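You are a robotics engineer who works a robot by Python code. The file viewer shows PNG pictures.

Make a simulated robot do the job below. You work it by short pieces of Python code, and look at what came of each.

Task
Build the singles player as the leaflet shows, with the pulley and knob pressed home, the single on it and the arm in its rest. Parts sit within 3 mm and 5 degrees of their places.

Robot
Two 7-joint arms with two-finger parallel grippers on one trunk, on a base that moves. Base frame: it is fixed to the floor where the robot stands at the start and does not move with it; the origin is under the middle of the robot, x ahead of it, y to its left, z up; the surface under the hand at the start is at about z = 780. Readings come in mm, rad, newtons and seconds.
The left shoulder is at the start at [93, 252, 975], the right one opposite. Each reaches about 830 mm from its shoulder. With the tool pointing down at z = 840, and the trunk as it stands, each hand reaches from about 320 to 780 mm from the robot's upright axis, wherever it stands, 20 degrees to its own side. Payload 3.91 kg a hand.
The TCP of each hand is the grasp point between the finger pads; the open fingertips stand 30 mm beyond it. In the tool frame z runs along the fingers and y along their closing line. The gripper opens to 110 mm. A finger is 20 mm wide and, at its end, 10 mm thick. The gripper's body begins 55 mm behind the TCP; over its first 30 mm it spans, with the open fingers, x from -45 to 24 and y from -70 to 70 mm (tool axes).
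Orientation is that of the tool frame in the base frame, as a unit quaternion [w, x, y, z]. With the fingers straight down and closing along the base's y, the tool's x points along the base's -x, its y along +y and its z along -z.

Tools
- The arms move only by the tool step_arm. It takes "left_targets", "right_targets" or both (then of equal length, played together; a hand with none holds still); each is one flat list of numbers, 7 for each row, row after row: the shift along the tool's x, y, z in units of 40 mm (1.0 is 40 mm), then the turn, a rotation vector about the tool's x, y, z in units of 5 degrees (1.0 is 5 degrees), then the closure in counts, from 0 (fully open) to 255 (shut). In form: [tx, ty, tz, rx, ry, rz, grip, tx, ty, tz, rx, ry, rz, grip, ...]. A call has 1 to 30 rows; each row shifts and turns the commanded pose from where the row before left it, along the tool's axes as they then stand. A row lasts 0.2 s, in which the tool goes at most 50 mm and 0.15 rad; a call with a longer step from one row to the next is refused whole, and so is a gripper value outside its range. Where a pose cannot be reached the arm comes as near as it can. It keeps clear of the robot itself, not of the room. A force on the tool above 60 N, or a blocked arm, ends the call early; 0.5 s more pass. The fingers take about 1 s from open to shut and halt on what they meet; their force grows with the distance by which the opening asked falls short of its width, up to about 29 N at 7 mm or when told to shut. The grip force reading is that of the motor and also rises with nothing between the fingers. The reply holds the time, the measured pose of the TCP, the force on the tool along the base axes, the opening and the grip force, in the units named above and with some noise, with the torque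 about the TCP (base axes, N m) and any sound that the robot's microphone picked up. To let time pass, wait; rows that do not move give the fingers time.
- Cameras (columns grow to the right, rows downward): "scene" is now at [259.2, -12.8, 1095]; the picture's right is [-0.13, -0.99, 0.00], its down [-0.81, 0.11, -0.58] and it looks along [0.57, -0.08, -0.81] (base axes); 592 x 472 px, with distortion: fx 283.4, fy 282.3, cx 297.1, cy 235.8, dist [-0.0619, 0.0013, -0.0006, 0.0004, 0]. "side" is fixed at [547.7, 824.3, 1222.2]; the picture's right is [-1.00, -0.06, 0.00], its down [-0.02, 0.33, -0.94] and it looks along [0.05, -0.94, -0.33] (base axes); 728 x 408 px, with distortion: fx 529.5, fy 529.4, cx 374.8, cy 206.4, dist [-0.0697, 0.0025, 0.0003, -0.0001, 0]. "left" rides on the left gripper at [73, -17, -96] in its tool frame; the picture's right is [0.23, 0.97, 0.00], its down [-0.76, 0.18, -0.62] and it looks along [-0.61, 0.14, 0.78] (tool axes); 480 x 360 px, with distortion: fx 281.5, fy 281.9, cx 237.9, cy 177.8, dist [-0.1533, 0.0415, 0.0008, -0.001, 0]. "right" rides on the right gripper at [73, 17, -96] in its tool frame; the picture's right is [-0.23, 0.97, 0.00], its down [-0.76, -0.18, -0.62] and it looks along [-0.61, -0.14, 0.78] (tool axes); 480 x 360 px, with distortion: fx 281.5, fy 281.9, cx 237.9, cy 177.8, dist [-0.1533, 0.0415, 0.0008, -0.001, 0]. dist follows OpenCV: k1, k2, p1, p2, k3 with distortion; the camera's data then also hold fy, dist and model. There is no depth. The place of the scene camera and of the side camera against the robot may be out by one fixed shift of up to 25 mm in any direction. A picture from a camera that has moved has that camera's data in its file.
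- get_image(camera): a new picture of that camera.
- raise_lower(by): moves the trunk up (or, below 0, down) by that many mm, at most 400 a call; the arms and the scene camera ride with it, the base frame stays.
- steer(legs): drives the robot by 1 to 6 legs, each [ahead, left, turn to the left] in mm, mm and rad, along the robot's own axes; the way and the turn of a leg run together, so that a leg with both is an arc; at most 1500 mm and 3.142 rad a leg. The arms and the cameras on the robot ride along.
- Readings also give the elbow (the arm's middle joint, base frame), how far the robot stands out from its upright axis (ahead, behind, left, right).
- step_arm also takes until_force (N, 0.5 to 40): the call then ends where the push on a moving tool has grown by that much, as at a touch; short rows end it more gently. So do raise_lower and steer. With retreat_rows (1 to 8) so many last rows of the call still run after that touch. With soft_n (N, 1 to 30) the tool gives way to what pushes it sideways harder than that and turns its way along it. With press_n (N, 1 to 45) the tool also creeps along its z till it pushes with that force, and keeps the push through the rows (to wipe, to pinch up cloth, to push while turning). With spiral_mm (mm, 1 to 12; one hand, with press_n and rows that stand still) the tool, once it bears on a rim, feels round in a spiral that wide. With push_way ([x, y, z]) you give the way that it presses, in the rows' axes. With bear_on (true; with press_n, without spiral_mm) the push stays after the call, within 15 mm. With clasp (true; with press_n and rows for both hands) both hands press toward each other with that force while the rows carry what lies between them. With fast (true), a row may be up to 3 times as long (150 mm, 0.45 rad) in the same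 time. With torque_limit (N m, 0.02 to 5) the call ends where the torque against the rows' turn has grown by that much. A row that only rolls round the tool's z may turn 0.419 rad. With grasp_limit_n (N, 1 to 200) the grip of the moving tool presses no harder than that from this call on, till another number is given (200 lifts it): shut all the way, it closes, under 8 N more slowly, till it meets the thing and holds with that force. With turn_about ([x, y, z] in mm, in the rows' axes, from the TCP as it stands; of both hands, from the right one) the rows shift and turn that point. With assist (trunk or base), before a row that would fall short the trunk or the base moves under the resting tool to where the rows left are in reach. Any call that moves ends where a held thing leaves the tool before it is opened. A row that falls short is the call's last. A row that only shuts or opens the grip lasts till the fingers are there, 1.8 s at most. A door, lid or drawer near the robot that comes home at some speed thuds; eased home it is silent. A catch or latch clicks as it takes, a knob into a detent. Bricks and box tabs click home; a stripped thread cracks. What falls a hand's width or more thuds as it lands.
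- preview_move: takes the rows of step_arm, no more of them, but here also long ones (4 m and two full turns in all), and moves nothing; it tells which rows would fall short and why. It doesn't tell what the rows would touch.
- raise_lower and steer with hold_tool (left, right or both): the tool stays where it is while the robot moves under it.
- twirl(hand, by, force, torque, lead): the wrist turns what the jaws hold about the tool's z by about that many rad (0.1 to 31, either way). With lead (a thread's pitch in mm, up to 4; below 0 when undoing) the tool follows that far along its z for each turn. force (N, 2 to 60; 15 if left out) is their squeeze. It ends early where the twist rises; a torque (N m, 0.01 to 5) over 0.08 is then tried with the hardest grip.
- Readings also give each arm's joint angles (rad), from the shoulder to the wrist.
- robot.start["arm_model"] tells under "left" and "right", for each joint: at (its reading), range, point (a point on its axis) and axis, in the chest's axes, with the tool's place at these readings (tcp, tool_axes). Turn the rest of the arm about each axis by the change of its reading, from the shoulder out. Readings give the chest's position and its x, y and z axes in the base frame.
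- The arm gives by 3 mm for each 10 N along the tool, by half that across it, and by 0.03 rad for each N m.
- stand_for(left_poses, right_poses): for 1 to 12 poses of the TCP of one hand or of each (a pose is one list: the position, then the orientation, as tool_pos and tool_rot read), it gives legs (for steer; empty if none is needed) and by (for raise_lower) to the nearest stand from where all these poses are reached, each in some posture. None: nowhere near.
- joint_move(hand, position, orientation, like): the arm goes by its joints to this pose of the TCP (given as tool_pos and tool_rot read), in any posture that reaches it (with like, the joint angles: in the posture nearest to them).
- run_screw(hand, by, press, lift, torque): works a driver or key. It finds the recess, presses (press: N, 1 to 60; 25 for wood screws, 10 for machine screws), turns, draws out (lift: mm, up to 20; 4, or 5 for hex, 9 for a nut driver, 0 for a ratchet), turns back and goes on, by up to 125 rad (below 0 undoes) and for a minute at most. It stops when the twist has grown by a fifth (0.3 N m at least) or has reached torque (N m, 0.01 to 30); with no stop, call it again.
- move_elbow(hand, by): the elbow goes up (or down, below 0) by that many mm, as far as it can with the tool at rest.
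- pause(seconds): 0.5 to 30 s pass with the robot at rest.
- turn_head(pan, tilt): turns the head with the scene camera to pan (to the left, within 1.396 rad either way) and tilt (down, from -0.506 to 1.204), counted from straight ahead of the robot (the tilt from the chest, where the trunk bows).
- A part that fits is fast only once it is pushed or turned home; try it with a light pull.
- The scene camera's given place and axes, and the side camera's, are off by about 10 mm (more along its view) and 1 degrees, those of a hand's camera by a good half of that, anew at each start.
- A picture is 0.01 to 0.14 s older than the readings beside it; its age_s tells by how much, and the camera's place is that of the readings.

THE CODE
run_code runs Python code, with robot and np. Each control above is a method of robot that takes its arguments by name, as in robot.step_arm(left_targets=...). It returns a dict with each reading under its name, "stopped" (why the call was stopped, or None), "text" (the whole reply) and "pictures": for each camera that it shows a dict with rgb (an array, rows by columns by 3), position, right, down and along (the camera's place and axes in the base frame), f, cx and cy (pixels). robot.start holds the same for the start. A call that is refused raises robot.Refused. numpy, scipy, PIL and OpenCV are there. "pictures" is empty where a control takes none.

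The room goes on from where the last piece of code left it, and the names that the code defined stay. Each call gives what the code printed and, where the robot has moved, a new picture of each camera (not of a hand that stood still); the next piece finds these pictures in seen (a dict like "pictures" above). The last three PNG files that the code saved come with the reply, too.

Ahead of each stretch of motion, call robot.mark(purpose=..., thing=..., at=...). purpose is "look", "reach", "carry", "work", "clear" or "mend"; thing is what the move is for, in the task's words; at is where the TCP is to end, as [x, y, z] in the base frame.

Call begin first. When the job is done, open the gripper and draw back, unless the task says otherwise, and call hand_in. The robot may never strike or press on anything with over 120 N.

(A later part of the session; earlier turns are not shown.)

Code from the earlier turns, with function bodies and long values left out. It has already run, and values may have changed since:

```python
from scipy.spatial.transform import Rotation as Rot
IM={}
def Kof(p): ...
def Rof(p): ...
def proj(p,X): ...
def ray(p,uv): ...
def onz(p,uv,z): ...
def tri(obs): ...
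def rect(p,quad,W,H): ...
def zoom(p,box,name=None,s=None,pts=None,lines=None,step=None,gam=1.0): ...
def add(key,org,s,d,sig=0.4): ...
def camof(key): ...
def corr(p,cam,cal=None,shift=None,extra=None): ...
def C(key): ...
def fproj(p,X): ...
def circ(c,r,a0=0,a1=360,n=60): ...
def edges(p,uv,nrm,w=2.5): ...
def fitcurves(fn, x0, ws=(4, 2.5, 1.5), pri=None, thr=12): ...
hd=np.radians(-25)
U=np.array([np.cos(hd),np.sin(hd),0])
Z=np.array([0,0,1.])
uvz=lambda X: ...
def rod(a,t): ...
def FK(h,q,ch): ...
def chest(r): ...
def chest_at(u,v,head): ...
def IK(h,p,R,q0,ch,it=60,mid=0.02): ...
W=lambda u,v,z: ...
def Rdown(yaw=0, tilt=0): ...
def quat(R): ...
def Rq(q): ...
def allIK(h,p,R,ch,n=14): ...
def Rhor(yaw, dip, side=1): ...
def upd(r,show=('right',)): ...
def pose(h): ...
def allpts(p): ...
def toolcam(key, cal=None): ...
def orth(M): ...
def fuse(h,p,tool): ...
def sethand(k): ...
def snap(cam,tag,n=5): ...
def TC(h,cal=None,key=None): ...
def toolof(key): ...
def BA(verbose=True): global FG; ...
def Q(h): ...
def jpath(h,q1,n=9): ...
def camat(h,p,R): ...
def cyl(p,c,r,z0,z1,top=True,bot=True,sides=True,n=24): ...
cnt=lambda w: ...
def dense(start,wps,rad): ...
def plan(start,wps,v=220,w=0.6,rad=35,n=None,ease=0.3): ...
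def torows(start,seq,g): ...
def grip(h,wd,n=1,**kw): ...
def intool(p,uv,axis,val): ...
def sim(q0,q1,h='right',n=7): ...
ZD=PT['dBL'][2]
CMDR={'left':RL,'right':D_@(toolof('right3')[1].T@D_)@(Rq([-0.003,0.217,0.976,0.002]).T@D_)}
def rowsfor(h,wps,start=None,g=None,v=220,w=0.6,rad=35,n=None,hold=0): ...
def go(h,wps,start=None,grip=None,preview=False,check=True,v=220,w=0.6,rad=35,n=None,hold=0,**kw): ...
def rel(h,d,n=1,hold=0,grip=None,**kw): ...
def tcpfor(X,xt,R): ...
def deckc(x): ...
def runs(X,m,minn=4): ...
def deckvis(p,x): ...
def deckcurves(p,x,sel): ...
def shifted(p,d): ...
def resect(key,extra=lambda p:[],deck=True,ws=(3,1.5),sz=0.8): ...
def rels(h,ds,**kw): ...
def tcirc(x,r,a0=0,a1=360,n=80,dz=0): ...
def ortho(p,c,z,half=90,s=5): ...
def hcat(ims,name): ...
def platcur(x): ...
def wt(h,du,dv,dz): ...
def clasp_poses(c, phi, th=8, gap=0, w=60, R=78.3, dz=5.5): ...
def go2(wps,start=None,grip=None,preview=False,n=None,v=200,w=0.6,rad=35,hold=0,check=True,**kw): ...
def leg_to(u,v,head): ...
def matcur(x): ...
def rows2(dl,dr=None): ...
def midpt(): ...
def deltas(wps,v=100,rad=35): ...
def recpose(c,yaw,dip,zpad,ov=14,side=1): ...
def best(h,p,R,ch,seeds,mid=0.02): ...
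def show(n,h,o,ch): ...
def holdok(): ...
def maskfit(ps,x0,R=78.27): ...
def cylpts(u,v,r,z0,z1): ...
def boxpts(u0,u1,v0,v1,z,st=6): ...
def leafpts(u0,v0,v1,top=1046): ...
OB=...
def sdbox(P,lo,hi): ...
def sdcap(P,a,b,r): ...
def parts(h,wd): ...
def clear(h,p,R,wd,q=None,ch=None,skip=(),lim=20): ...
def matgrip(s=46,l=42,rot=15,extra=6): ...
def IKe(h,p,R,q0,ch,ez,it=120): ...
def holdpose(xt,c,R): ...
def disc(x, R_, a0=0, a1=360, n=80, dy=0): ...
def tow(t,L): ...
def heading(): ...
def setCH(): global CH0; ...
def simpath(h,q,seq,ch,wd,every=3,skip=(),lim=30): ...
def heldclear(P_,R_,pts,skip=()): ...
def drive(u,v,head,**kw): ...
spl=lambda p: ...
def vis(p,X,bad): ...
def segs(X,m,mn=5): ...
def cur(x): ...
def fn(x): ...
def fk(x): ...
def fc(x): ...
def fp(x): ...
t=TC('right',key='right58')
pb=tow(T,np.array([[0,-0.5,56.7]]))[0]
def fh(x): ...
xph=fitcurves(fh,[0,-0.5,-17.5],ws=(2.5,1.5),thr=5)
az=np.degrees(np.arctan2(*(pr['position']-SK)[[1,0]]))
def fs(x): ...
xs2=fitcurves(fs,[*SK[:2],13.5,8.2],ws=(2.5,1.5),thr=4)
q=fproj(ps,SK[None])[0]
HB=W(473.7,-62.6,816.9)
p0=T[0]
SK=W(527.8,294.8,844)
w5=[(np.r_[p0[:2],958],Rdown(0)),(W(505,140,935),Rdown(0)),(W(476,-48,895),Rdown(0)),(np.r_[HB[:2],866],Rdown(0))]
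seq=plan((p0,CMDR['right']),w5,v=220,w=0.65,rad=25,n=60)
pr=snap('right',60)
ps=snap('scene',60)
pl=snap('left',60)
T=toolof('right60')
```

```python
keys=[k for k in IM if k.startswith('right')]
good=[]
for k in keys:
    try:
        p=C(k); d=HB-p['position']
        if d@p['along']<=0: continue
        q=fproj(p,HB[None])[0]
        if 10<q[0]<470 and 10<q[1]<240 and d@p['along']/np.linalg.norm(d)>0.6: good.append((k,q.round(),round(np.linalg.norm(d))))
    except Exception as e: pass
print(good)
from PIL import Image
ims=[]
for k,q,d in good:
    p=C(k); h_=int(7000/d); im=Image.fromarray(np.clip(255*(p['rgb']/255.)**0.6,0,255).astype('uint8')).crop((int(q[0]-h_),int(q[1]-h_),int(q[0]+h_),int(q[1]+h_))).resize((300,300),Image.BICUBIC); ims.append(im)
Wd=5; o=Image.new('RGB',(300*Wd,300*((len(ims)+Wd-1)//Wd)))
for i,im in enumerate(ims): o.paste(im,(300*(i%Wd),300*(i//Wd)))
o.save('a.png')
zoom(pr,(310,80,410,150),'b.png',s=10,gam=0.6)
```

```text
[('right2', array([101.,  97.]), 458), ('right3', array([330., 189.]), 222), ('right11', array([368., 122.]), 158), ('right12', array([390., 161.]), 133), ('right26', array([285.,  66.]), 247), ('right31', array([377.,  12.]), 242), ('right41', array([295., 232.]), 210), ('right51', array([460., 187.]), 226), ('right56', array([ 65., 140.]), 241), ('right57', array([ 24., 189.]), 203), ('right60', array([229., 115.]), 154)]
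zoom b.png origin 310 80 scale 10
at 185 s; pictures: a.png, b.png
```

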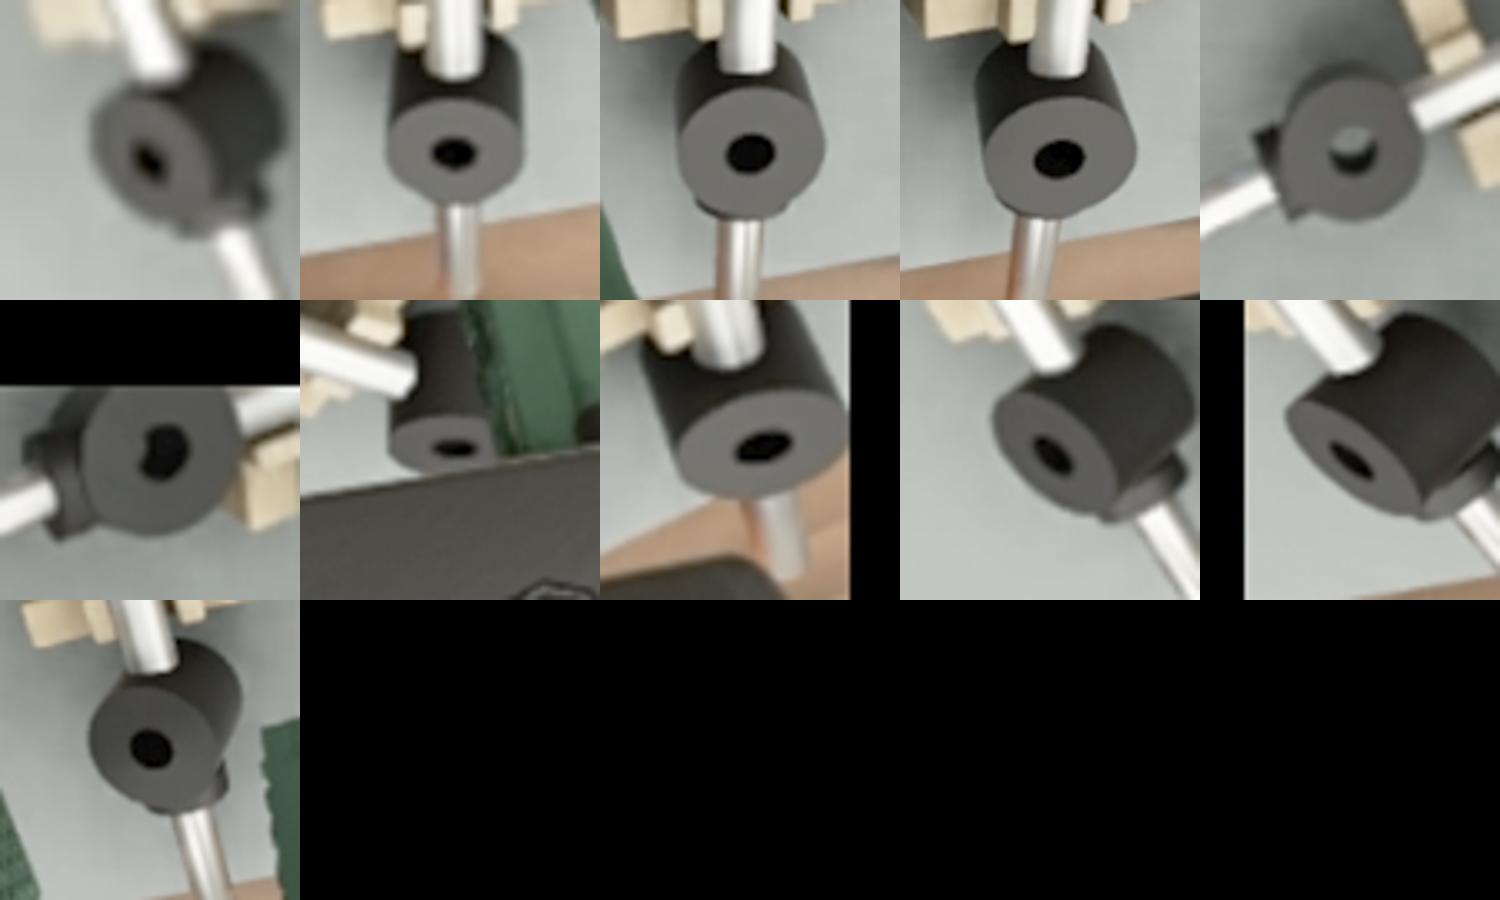

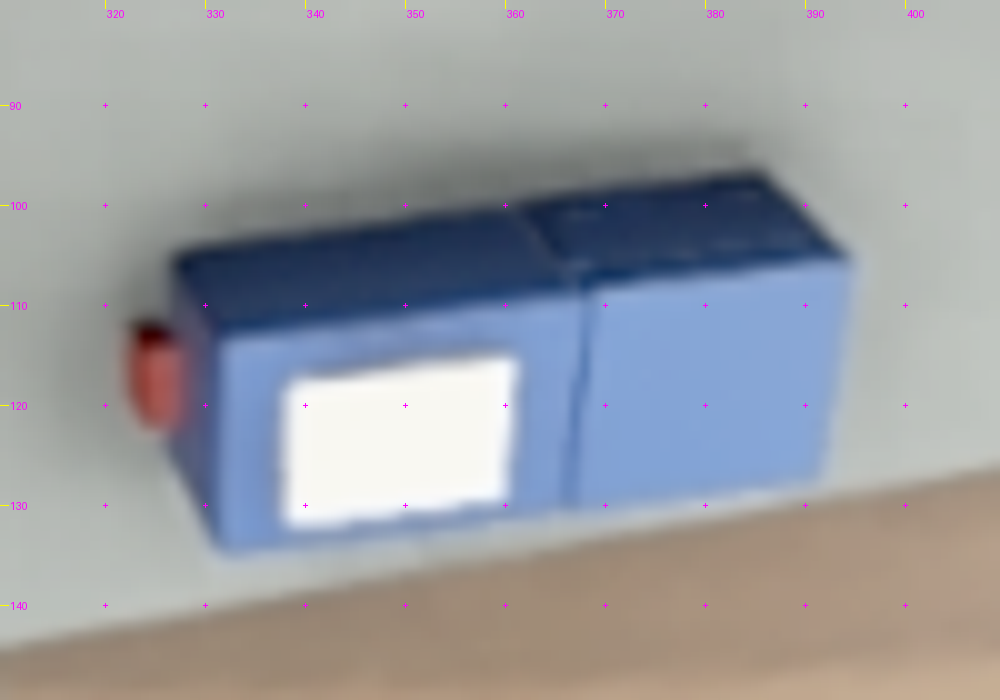

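```python
def gcyl(p,a,b,r,ends=(True,True),sides=(0.1,0.9),n=24):
    a=np.array(a,float);b=np.array(b,float); ax=(b-a)/np.linalg.norm(b-a); d=p['position']-a; e1=d-ax*(d@ax); D=np.linalg.norm(e1); e1/=D; e2=np.cross(ax,e1); h=np.arccos(min(1,r/D)); out=[]
    for c,s,on in ((a,-1,ends[0]),(b,1,ends[1])):
        if not on: continue
        full=(p['position']-c)@ax*s>0
        t=np.linspace(0,2*np.pi,2*n) if full else np.linspace(-h,h,2*n)
        out.append(c+r*(np.outer(np.cos(t),e1)+np.outer(np.sin(t),e2)))
    if sides:
        for s in(-1,1): out.append(a+np.outer(np.linspace(*sides,n),b-a)+r*(np.cos(h)*e1+s*np.sin(h)*e2))
    return [(p,o) for o in out]
def armR(yaw,roll,pitch=0): # columns: along +u (to rear), lateral, hub axis
    return rod(Z,hd+np.radians(yaw))@rod(np.array([0,1.,0]),np.radians(pitch))@rod(np.array([1.,0,0]),np.radians(roll))
ks=['right60','right11','right12','right26','right56','right57','right3']
P0=[C(k) for k in ks]
def fa(x):
    R=armR(x[3],x[4],x[10]); o=[]
    for i,p in enumerate(P0):
        c=np.array(x[:3])+(0 if i==0 else np.array(x[11+3*(i-1):14+3*(i-1)]))
        o+=gcyl(p,c-x[6]*R[:,2],c+x[6]*R[:,2],x[5])
        o+=gcyl(p,c-x[6]*R[:,2],c+x[6]*R[:,2],x[9],ends=(False,True),sides=None,n=10)
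        o+=gcyl(p,c-35*R[:,0],c-58*R[:,0],x[7],ends=(False,False))
        o+=gcyl(p,c+20*R[:,0],c+38*R[:,0],x[8],ends=(False,False),n=12)
    return o
x0a=[*W(473.7,-60,807.5),0,17,11,10,4,3.3,3.4,0]+[0]*18
xa=fitcurves(fa,x0a,ws=(3,2.5,1.5),pri=[(i,0,3) for i in range(11,29)],thr=6)
print(uvz(xa[:3]))
zoom(pr,(170,0,290,190),'a.png',s=6,gam=0.6,lines=[fproj(p,l) for p,l in fa(xa) if p is P0[0]])
zoom(P0[1],(320,0,430,190),'b.png',s=6,gam=0.6,lines=[fproj(p,l) for p,l in fa(xa) if p is P0[1]])
```

```text
fit [ 403.44 -254.46  808.18   -0.08   15.21   10.86    9.79    3.7     2.82    3.66   -0.66   -0.02   -0.4     0.21    0.25   -0.05    1.58    0.23   -0.16
    0.49    1.16   -0.2     0.03    1.21   -0.5     0.04    0.33   -0.1     0.12] n 1483 mad 0.12
[[473.2 -60.1 808.2]]
zoom a.png origin 170 0 scale 6
zoom b.png origin 320 0 scale 6
at 185 s; pictures: a.png, b.png
```

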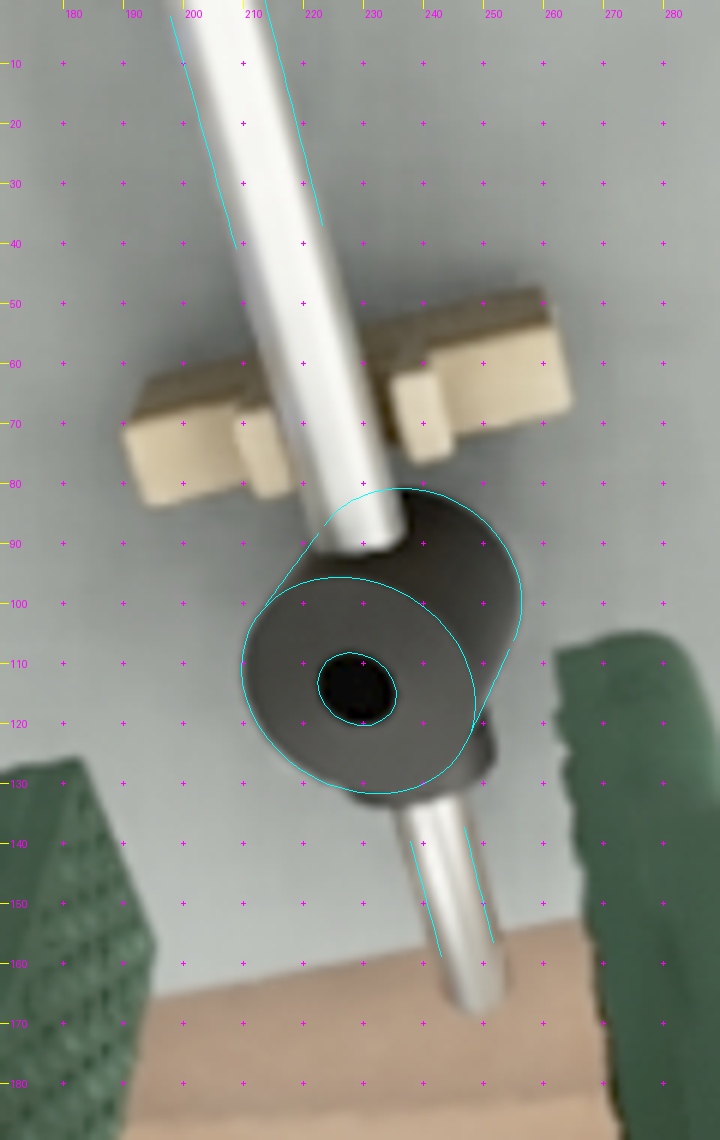

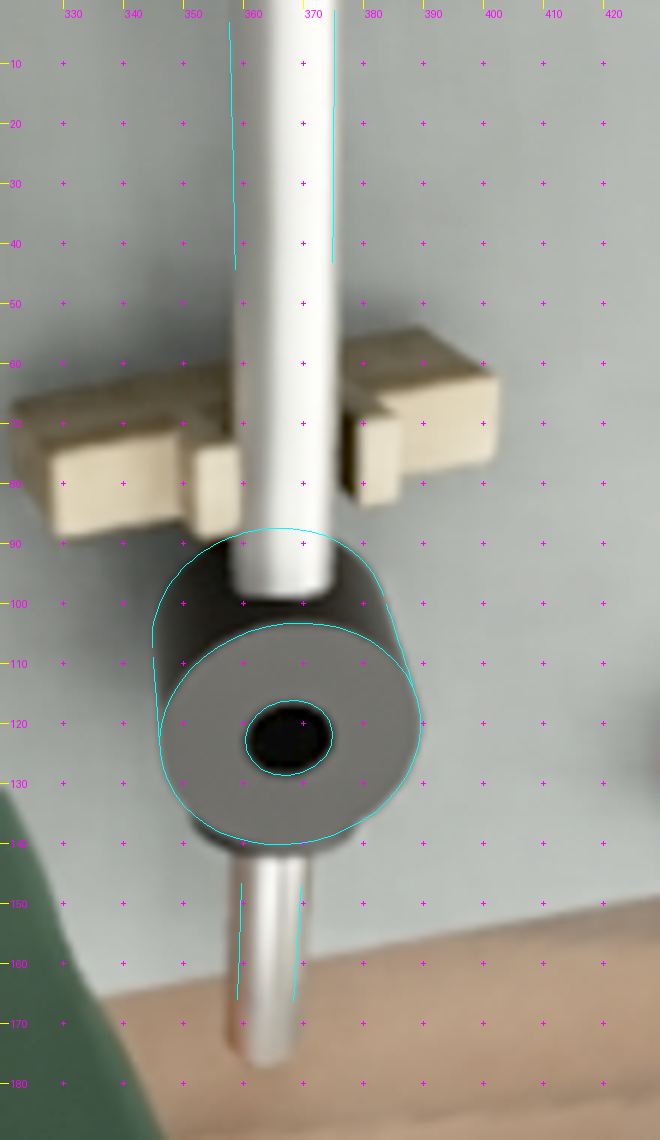

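```python
Ra=armR(0,15.2); cA=np.array(xa[:3]); aA=Ra[:,2]
RG=rod(U,np.radians(15.2))@Rdown(0); print(RG[:,2],aA)
gA=cA+23*aA+0.4*RG[:,1]
r=go('right',[(gA+22*aA,RG),(gA,RG)],start=T[0],v=80,w=0.5,rad=12)
pr=snap('right',61); T=toolof('right61'); t=TC('right',key='right61')
def fah(x,t=None,full=True):
    t=t or globals()['t']
    R=Rot.from_rotvec(np.radians(x[3:6])).as_matrix(); c=np.array(x[:3]); o=[]
    o+=gcyl(t,c+9.8*R[:,2],c-9.8*R[:,2],10.86,sides=(0.1,0.9) if full else None)
    o+=gcyl(t,c+9.8*R[:,2],c-9.8*R[:,2],3.66,ends=(False,True),sides=None,n=10)
    o+=gcyl(t,c+32*R[:,0],c+56*R[:,0],3.7,ends=(False,False))
    o+=gcyl(t,c-22*R[:,0],c-38*R[:,0],2.85,ends=(False,False),n=12)
    return o
xah=fitcurves(fah,[*((cA-T[0])@T[1]),0,0,0],ws=(4,2.5,1.5),thr=6,pri=[(4,0,1)])
print((cA-T[0])@T[1])
zoom(t,(160,0,300,200),'a.png',s=5,gam=0.6,lines=[fproj(p,l) for p,l in fah(xah)])
```

```text
[ 0.11080593  0.23762409 -0.96501649] [-0.11080593 -0.23762409  0.96501649]
t 186.9 stopped: None {"right joints allow a turn about the tool's z of": [2.793, -2.967]}
  right uvz [474.1 -64.8 831.7] q [0.028, 0.212, 0.968, 0.128] F [-0.2 -0.1  0.1] T [0.01, -0.01, 0.01] w 36.7 gf 0.0 j [1.724, 1.073, -1.175, 1.175, 1.646, -1.52, 0.105]
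fit [ 0.53 -0.46 24.03 -0.01 -0.14 -0.48] n 212 mad 0.21
[ 1.08502839 -1.42571158 24.07809452]
zoom a.png origin 160 0 scale 5
at 187 s; pictures: scene, right, side, a.png
```

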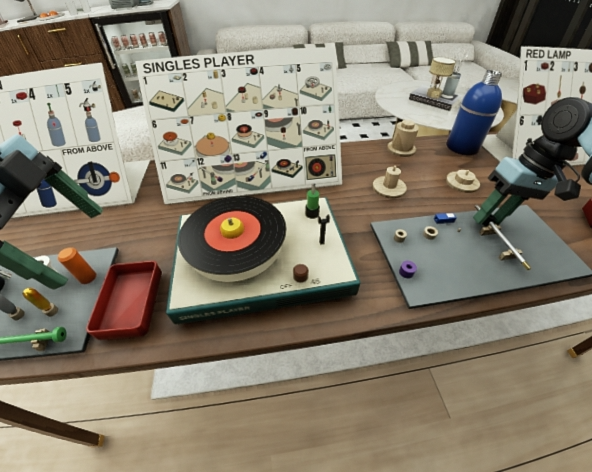

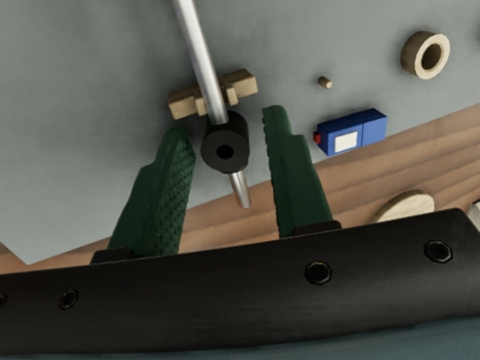

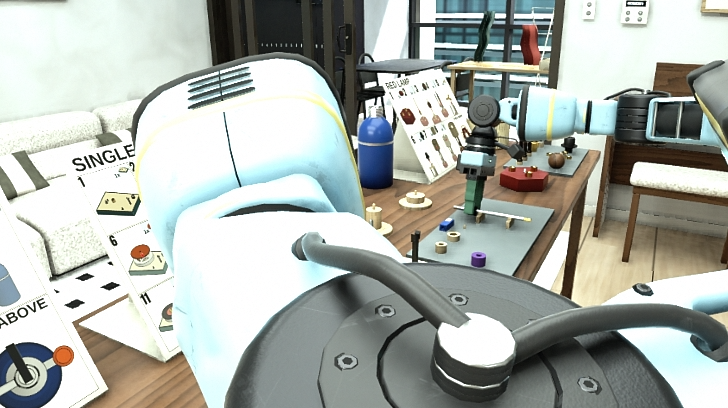

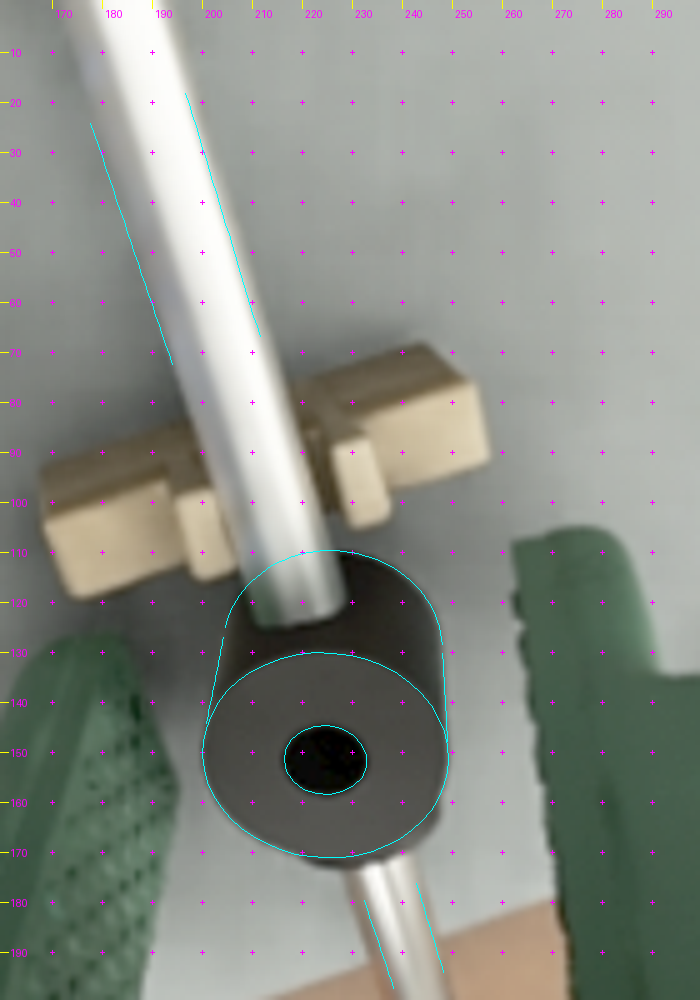

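```python
grip('right',0)
pr=snap('right',62); T=toolof('right62'); t=TC('right',key='right62')
xah=fitcurves(lambda x:fah(x,t,False),xah,ws=(2.5,1.5),thr=6,pri=[(4,0,1)])
snap('scene',62); snap('left',62); resect('scene62'); resect('left62'); ps=C('scene62'); pl=C('left62')
RS=W(451,293,891)
def pil(p): return cyl(p,SK,11,846.5,876.5)+cyl(p,SK,3.3,876.5,899.5)
q=fproj(ps,SK[None])[0]
zoom(ps,(int(q[0]-18),int(q[1]-28),int(q[0]+26),int(q[1]+44)),'a.png',s=14,gam=0.6,lines=[fproj(ps,l) for _,l in pil(ps)],pts=list(fproj(ps,RS[None])))
q=fproj(pl,SK[None])[0]
zoom(pl,(int(q[0]-65),int(q[1]-5),int(q[0]+20),int(q[1]+45)),'b.png',s=12,gam=0.6,lines=[fproj(pl,l) for _,l in pil(pl)],pts=list(fproj(pl,RS[None])))
p_=C('right53'); zoom(p_,(80,135,160,255),'c.png',s=8,gam=0.5,pts=list(fproj(p_,RS[None])))
```

```text
t 187.7 stopped: None {'left_mean force': [-0.06, 0.23, 0.05], 'right_mean force': [0.21, 0.09, 0.45], "right joints allow a turn about the tool's z of": [2.793, -2.967]}
  right uvz [474.  -64.8 831.7] q [0.028, 0.212, 0.968, 0.128] F [-0.5  0.3 -1.1] T [0.0, -0.02, 0.02] w 20.8 gf 28.7 j [1.724, 1.073, -1.175, 1.175, 1.646, -1.52, 0.105]
fit [ 0.9  -0.3  23.27  0.6  -0.02 -0.69] n 138 mad 0.17
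[(1, 68), (2, 70), (3, 39), (3, 9)]
fit [ 0.05 -0.62  0.34] n 216 mad 0.1
shift uvz [[ 0.3 -0.5  0.3]]
[(2, 70), (3, 70)]
fit [ 0.24 -0.48  0.15] n 170 mad 0.11
shift uvz [[ 0.4 -0.3  0.1]]
zoom a.png origin 294 178 scale 14
zoom b.png origin 215 226 scale 12
zoom c.png origin 80 135 scale 8
at 188 s; pictures: scene, right, side, a.png, b.png, c.png
```

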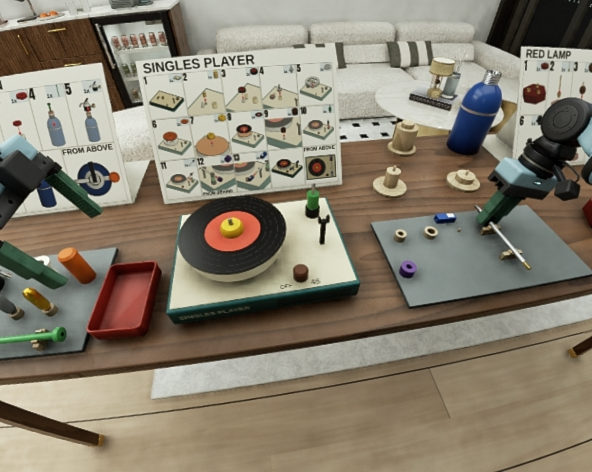

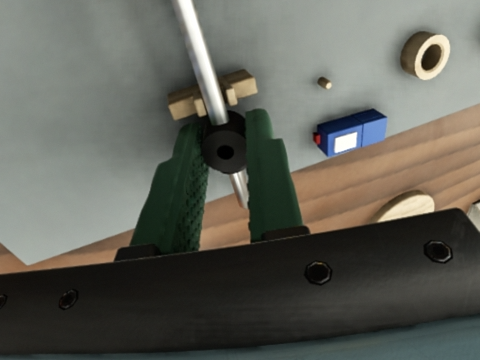

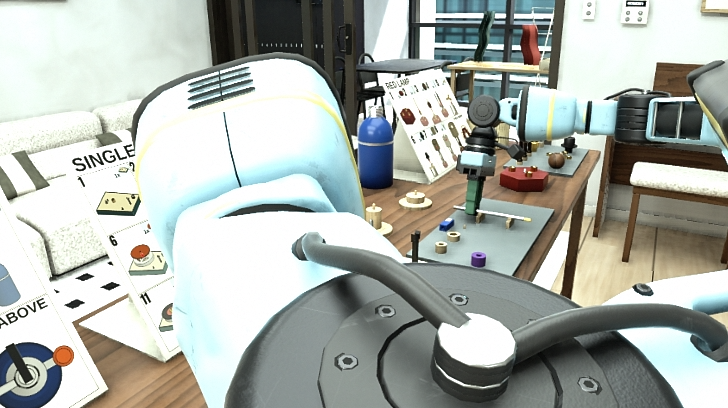

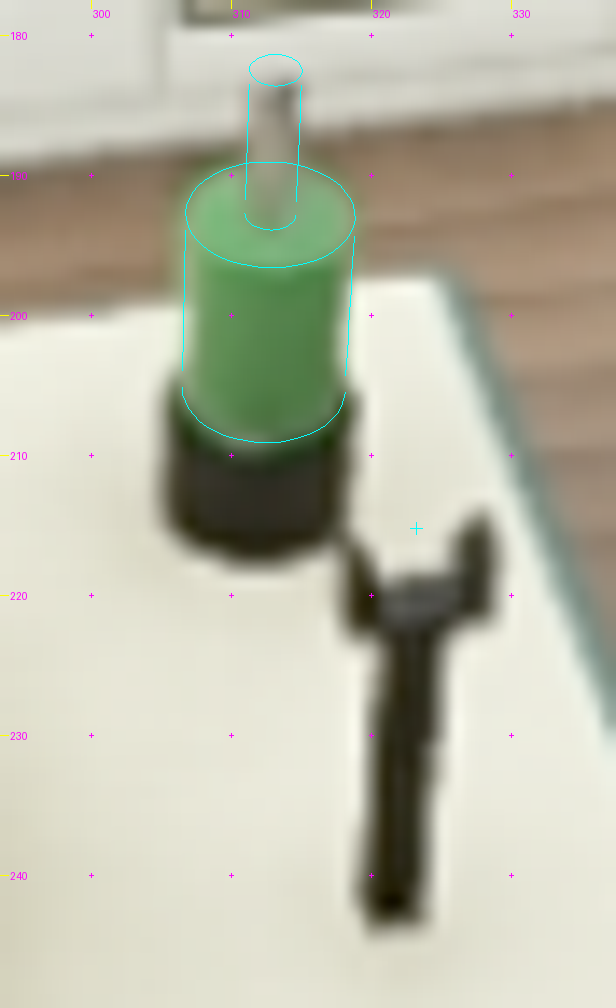

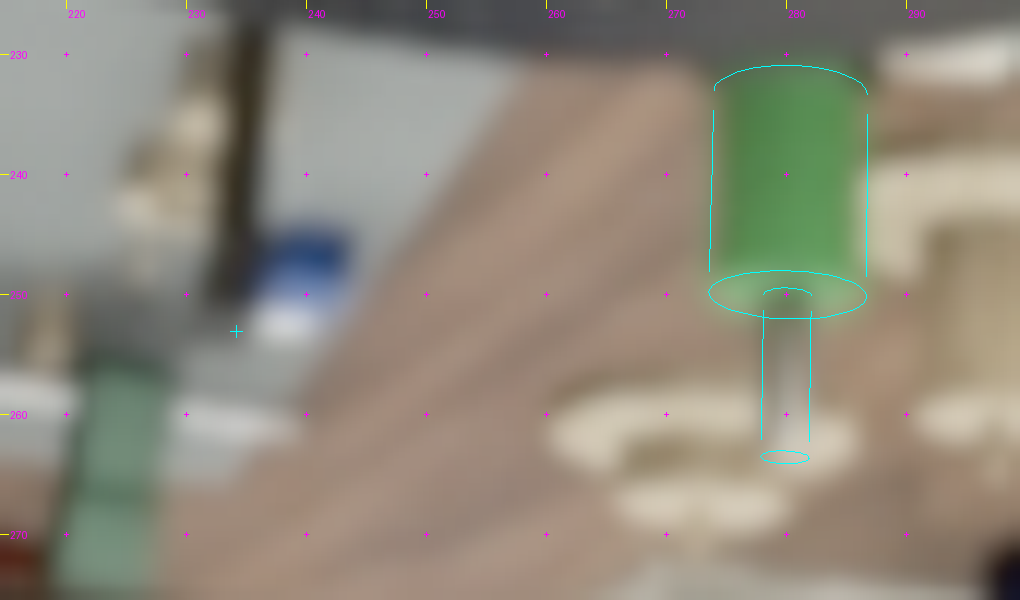

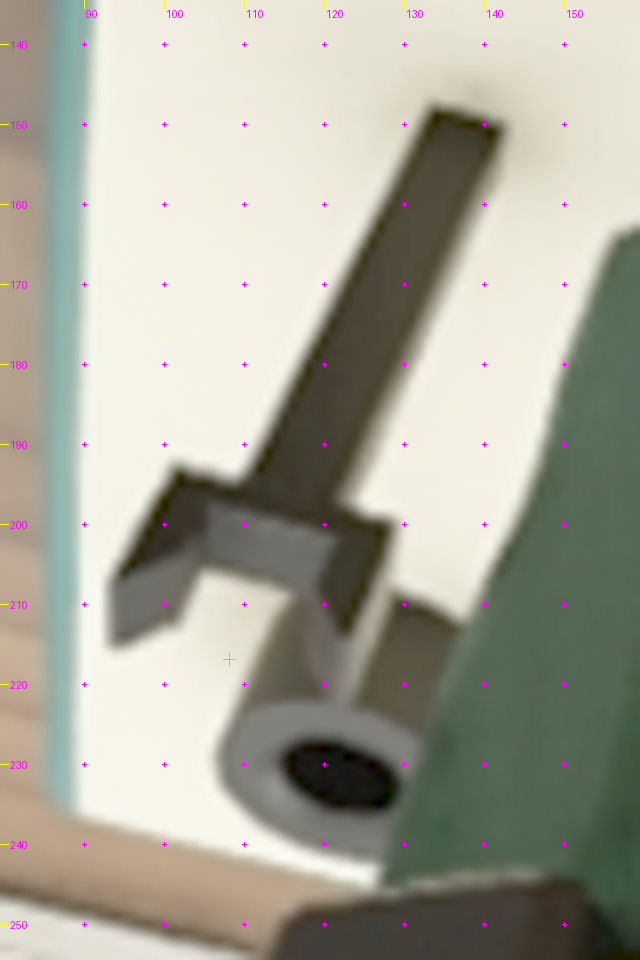

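```python
FKc,e=tri([(C('right53'),np.array([112.6,203.1])),(ps,np.array([323.2,220.3]))]); print(uvz(FKc),e)
d=uvz(SK-FKc)[0]; yawA=np.degrees(np.arctan2(d[1],d[0])); print(yawA)
print(uvz(onz(C('right53'),np.array([[105.5,197.5],[121.5,201.5],[119,208.5],[104.5,205]]),FKc[2])))
xtA=np.array([0.55,-0.4,24.0])
RP=Rdown(yawA-0.6)
hovA=holdpose(xtA,[SK[0],SK[1],899.5+9.8+12],RP)
w6=[(T[0]+[0,0,50],RG),(W(495,60,945),Rdown(0)),(W(527,270,968),RP),hovA]
print(uvz(hovA[0]), np.degrees(np.arctan2(*(uvz(-100*RP@Rot.from_rotvec(np.radians([0,0,-0.6])).as_matrix()[:,0])[0][[1,0]]))))
go('right',w6,start=T[0],v=180,w=0.5,rad=30,preview=True)
seq=plan((T[0],CMDR['right']),w6,v=180,w=0.5,rad=30)
pts=xtA+np.outer(np.linspace(-48,140,48),[1,0,0])
print([heldclear(p,R,pts,skip=('tonearm',)) for p,R in seq])
```

```text
[[452.6 291.8 878.2]] [array([ 0.4, -0.1]), array([ 0.1, -0.1])]
2.2845244580078736
[[449.6 286.8 878.2]
 [449.2 296.8 878.2]
 [456.1 296.  878.2]
 [456.6 286.7 878.2]]
[[528.3 295.2 945.3]] 2.2929004995436886
15 rows: every row is in reach
[(27.0, 'tray'), (44.9, 'tray'), (69.2, 'cart'), (76.1, 'cart'), (91.1, 'cart'), (107.1, 'cart'), (121.9, 'platstand'), (120.9, 'holder'), (123.0, 'wt'), (114.0, 'rest'), (84.6, 'rest'), (60.9, 'pillar'), (40.2, 'pillar'), (25.9, 'pillar'), (21.8, 'pillar')]
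at 188 s; pictures: scene, side
```

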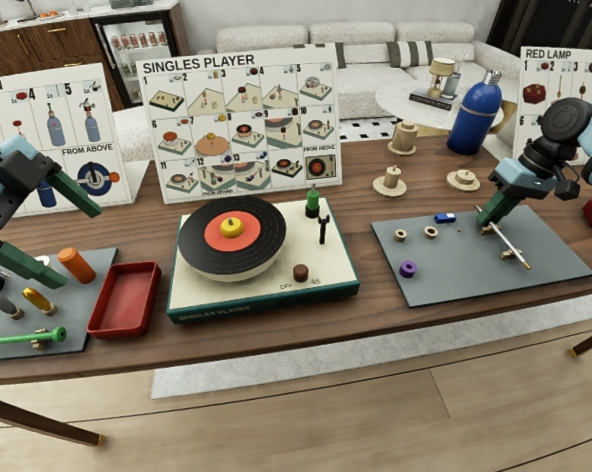

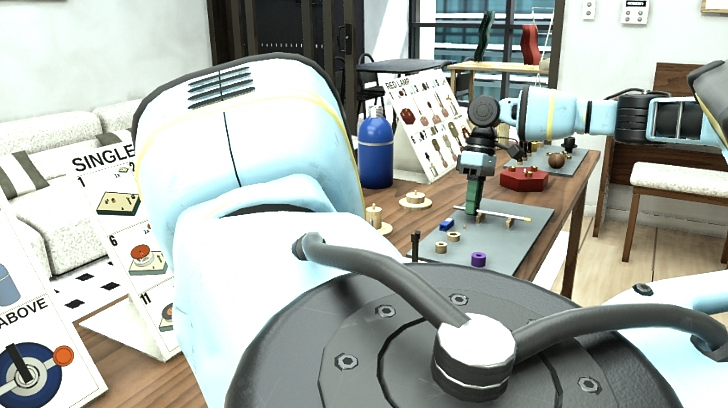

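```python
RP=Rdown(2.0-0.6)
hovA=holdpose(xtA,[SK[0],SK[1],899.5+9.8+9],RP)
w6=[(T[0]+[0,0,50],RG),(W(495,60,935),Rdown(0)),(W(527,270,962),RP),hovA]
robot.mark(purpose='carry',thing='tone arm',at=[float(hovA[0][0]),float(hovA[0][1]),910.])
r=go('right',w6,start=T[0],v=170,w=0.5,rad=28)
for c_ in ('right','scene','left'): snap(c_,63)
Traw=toolof('right63')
for c_ in ('right','scene','left'): resect(c_+'63')
pr=C('right63'); ps=C('scene63'); pl=C('left63'); T=toolof('right63'); print(uvz(T[0]),uvz(Traw[0]))
t=TC('right',key='right63')
xah2=fitcurves(lambda x:fah(x,t,False),xah,ws=(2.5,1.5),thr=6,pri=[(4,0,1)])
zoom(pr,(160,30,300,200),'a.png',s=6,gam=0.6,lines=[fproj(pr,l) for _,l in pil(pr)+cyl(pr,SK,13.9,ZD,844)]+[fproj(p,l) for p,l in fah(xah2,t)])
q=fproj(ps,SK[None])[0]
zoom(ps,(int(q[0]-25),int(q[1]-50),int(q[0]+45),int(q[1]+44)),'b.png',s=10,gam=0.6,lines=[fproj(ps,l) for _,l in pil(ps)])
q=fproj(pl,SK[None])[0]
zoom(pl,(int(q[0]-95),int(q[1]-5),int(q[0]+35),int(q[1]+65)),'c.png',s=8,gam=0.6,lines=[fproj(pl,l) for _,l in pil(pl)])
```

```text
t 191.2 stopped: None {"right joints allow a turn about the tool's z of": [2.269, -3.84]}
  right uvz [527.  295.6 942.2] q [0.003, 0.203, 0.979, 0.0] F [ 0.3 -0.2 -0.2] T [0.02, -0.01, 0.0] w 20.8 gf 29.2 j [2.039, 0.319, -1.285, 1.145, 1.396, -1.778, 0.824]
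[(0, 27), (1, 31)]
fit [-0.82 -0.37 -0.06] n 88 mad 0.08
shift uvz [[-0.6 -0.7 -0.1]]
[(1, 6), (1, 40), (2, 70), (3, 39), (3, 9)]
fit [ 0.04 -0.66  0.24] n 194 mad 0.1
shift uvz [[ 0.3 -0.6  0.2]]
[(2, 70), (3, 70)]
fit [ 0.27 -0.49  0.14] n 170 mad 0.1
shift uvz [[ 0.4 -0.3  0.1]]
[[526.9 295.  942.1]] [[527.5 295.7 942.1]]
fit [ 0.63 -0.12 23.55 -0.22 -0.07 -0.4 ] n 146 mad 0.2
zoom a.png origin 160 30 scale 6
zoom b.png origin 287 156 scale 10
zoom c.png origin 185 226 scale 8
at 191 s; pictures: scene, right, side, a.png, b.png, c.png
```

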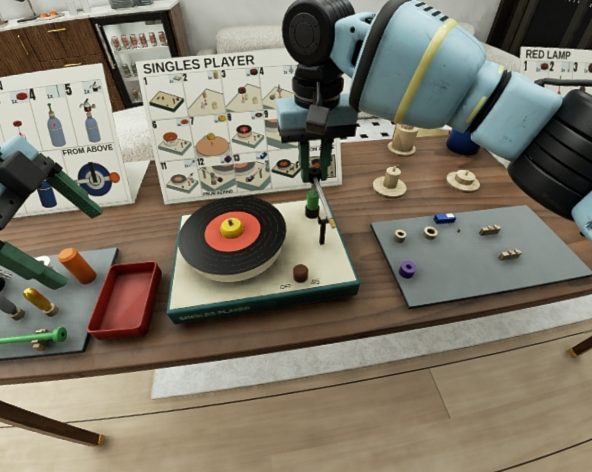

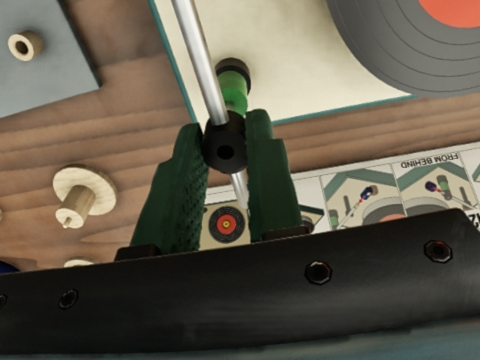

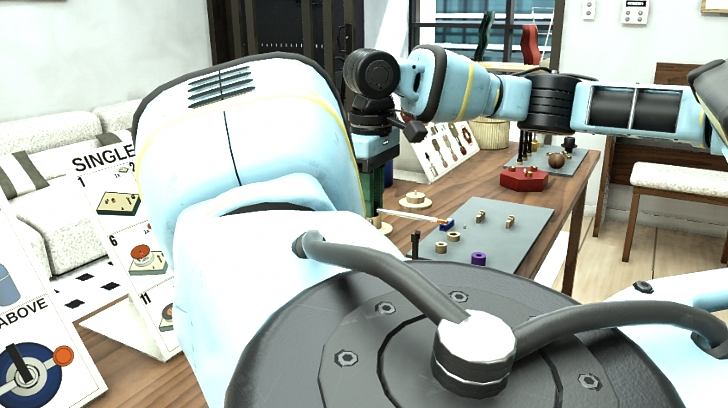

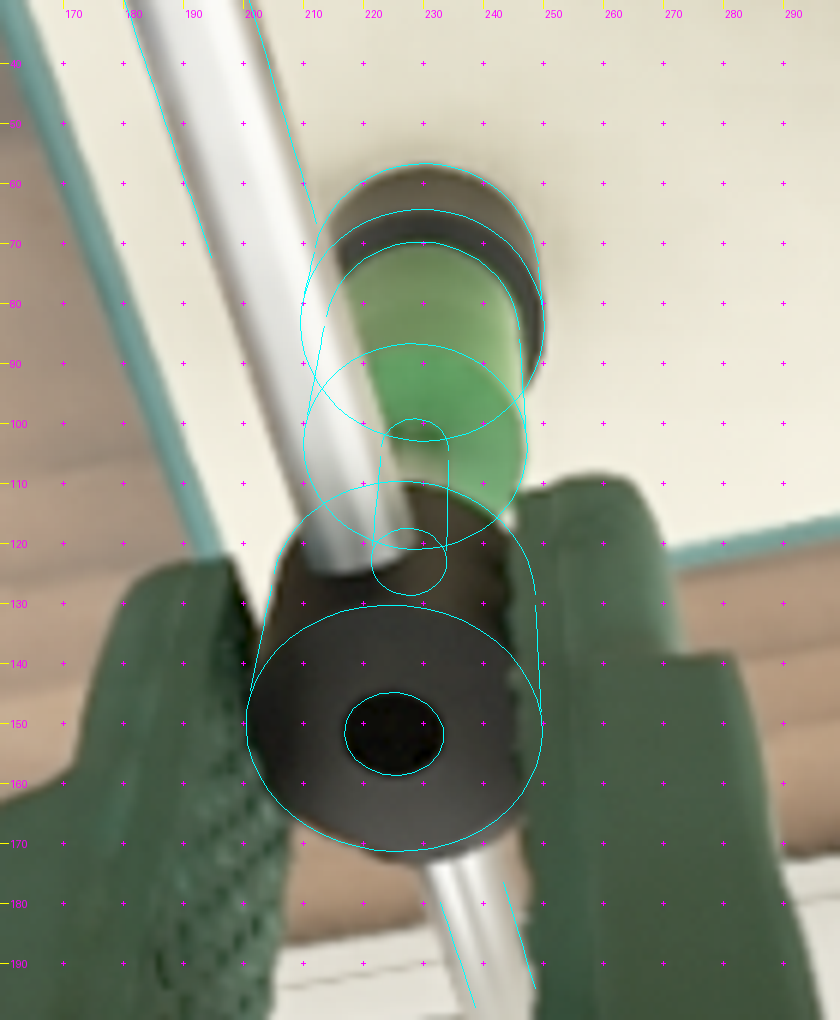

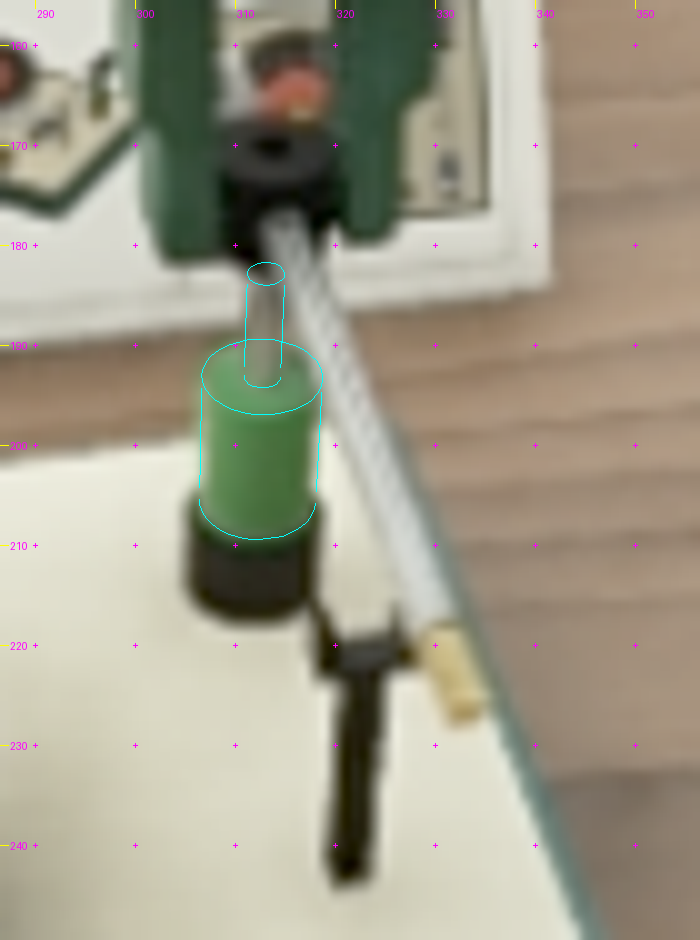

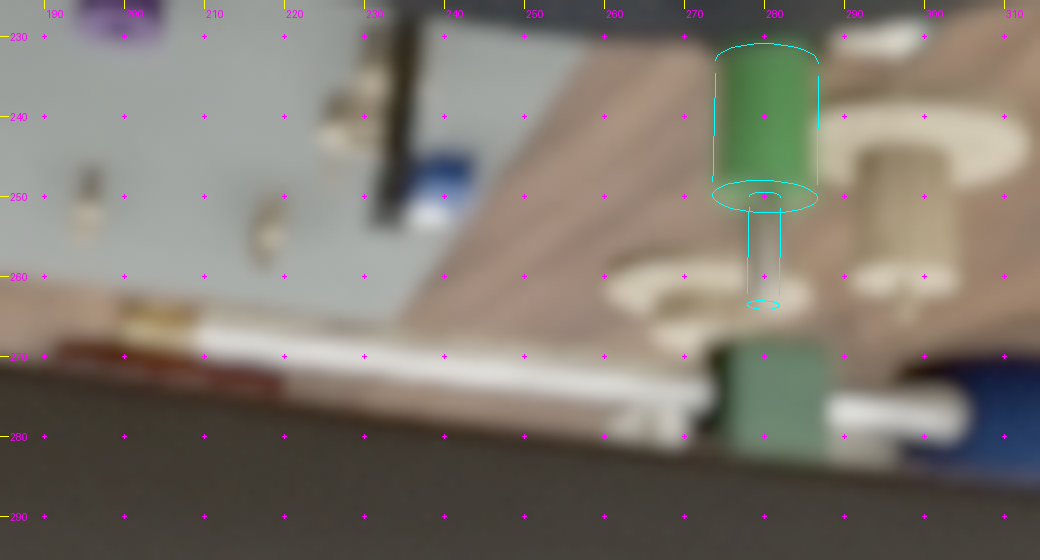

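```python
az=np.degrees(np.arctan2(*(pr['position']-SK)[[1,0]]))
def vis_arc(X):
    uv=fproj(pr,X); return (uv[:,0]>203+(uv[:,1]-30)*0.32+2)&(uv[:,1]<108)
arcs=[(z,r_,circ([0,0,0],r_,az-100,az+100,60)) for z,r_ in ((ZD,13.89),(846.5,10.86),(876.5,10.86))]
arcs=[(z,max(segs(a,vis_arc(a+[*SK[:2],z])),key=len)) for z,r_,a in arcs]
for sel in ([0],[1],[2],[0,1,2]):
    x=fitcurves(lambda x:[(pr,arcs[i][1]+[x[0],x[1],arcs[i][0]]) for i in sel],SK[:2],ws=(2,1.5),thr=4)
    print(sel,uvz(np.r_[x,0]))
pin=np.r_[x,899.5]
hb=tow(T,np.array([[0.6,-0.2,33.5]]))[0]; print(uvz(hb),uvz(pin-hb))
J,e=tri([(ps,np.array([330.2,219.3])),(pl,np.array([208.7,267.3]))]); print(uvz(J),e)
hc=tow(T,np.array([[0.6,-0.2,23.7]]))[0]; d=uvz(hc-J)[0]; print(uvz(hc),d,np.degrees(np.arctan2(d[1],d[0])),np.degrees(np.arctan2(d[2],d[0])))
Rh=T[1]@Rot.from_rotvec(np.radians(xah2[3:6])).as_matrix(); print(uvz(hc+75*Rh[:,0]))
print(uvz(onz(pl,np.array([[233.9,246]]),875)),tri([(C('right53'),np.array([112.6,203.1])),(C('scene62'),np.array([323.2,220.3])),(pl,np.array([233.6,247.3]))]))
```

```text
fit [603.3   44.18] n 46 mad 0.1
[0] [[528.1 295.    0. ]]
fit [603.19  44.21] n 43 mad 0.09
[1] [[528. 295.   0.]]
fit [603.13  44.03] n 35 mad 0.1
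[2] [[528.  294.8   0. ]]
fit [603.21  44.13] n 123 mad 0.11
[0, 1, 2] [[528.  294.9   0. ]]
[[526.5 294.8 908.6]] [[ 1.6  0.1 -9.1]]
[[412.8 292.6 919. ]] [array([ 0. , -0.1]), array([-0. , -0.1])]
[[526.4 294.8 918.4]] [113.6   2.2  -0.6] 1.1094626765037061 -0.3026157398390267
[[451.5 292.2 917.9]]
[[451.1 280.2 875. ]] (array([530.7731623 ,  75.35377759, 881.34003458]), [array([0.6, 0.1]), array([0.2, 0. ]), array([0., 0.])])
at 191 s; pictures: none, as the robot has not moved
```

```python
SK=W(528.0,294.9,844)
r=rels('right',[wt('right',0.9,0.1,-3),wt('right',0.6,0,-4)]+[(0,0,3)]*2+[(0,0,4)]*3+[(0,0,3)]*4,until_force=4.5)
for c_ in ('right','scene','left'): snap(c_,64)
for c_ in ('right','scene','left'): resect(c_+'64')
pr=C('right64'); ps=C('scene64'); pl=C('left64'); T=toolof('right64'); print(uvz(T[0]),uvz(tow(T,np.array([[0.6,-0.2,33.5]]))))
zoom(pr,(160,30,300,200),'a.png',s=6,gam=0.6)
q=fproj(ps,SK[None])[0]
zoom(ps,(int(q[0]-25),int(q[1]-50),int(q[0]+45),int(q[1]+44)),'b.png',s=10,gam=0.6)
q=fproj(pl,SK[None])[0]
zoom(pl,(int(q[0]-95),int(q[1]-5),int(q[0]+35),int(q[1]+65)),'c.png',s=8,gam=0.6)
```

```text
t 194.1 stopped: stopped in row 11 (right hand): the force on the tool changed by as much as was asked; the commanded pose now lies on the row's line, as far along as the tool got {"right joints allow a turn about the tool's z of": [2.269, -3.84], 'stopped in row 11 (right hand)': "the force on the tool changed by as much as was asked; the commanded pose now lies on the row's line, as far along as the tool got"}
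  right uvz [527.5 296.2 910.1] q [0.003, 0.203, 0.979, 0.0] F [0.6 0.5 0.2] T [-0.04, 0.01, 0.01] w 20.8 gf 29.1 j [1.986, 0.323, -1.293, 1.15, 1.363, -1.735, 0.819]
[(0, 26), (1, 27)]
fit [-0.22 -0.94  0.19] n 83 mad 0.09
shift uvz [[ 0.2 -0.9  0.2]]
[(1, 64), (2, 14), (2, 4), (2, 50), (3, 39), (3, 9)]
fit [ 0.01 -0.61  0.3 ] n 210 mad 0.1
shift uvz [[ 0.3 -0.6  0.3]]
[(2, 14), (2, 55), (3, 70)]
fit [ 0.38 -0.48  0.1 ] n 169 mad 0.11
shift uvz [[ 0.5 -0.3  0.1]]
[[527.9 295.2 910.4]] [[527.5 295.1 876.9]]
zoom a.png origin 160 30 scale 6
zoom b.png origin 287 156 scale 10
zoom c.png origin 185 226 scale 8
at 194 s; pictures: scene, right, side, a.png, b.png, c.png
```

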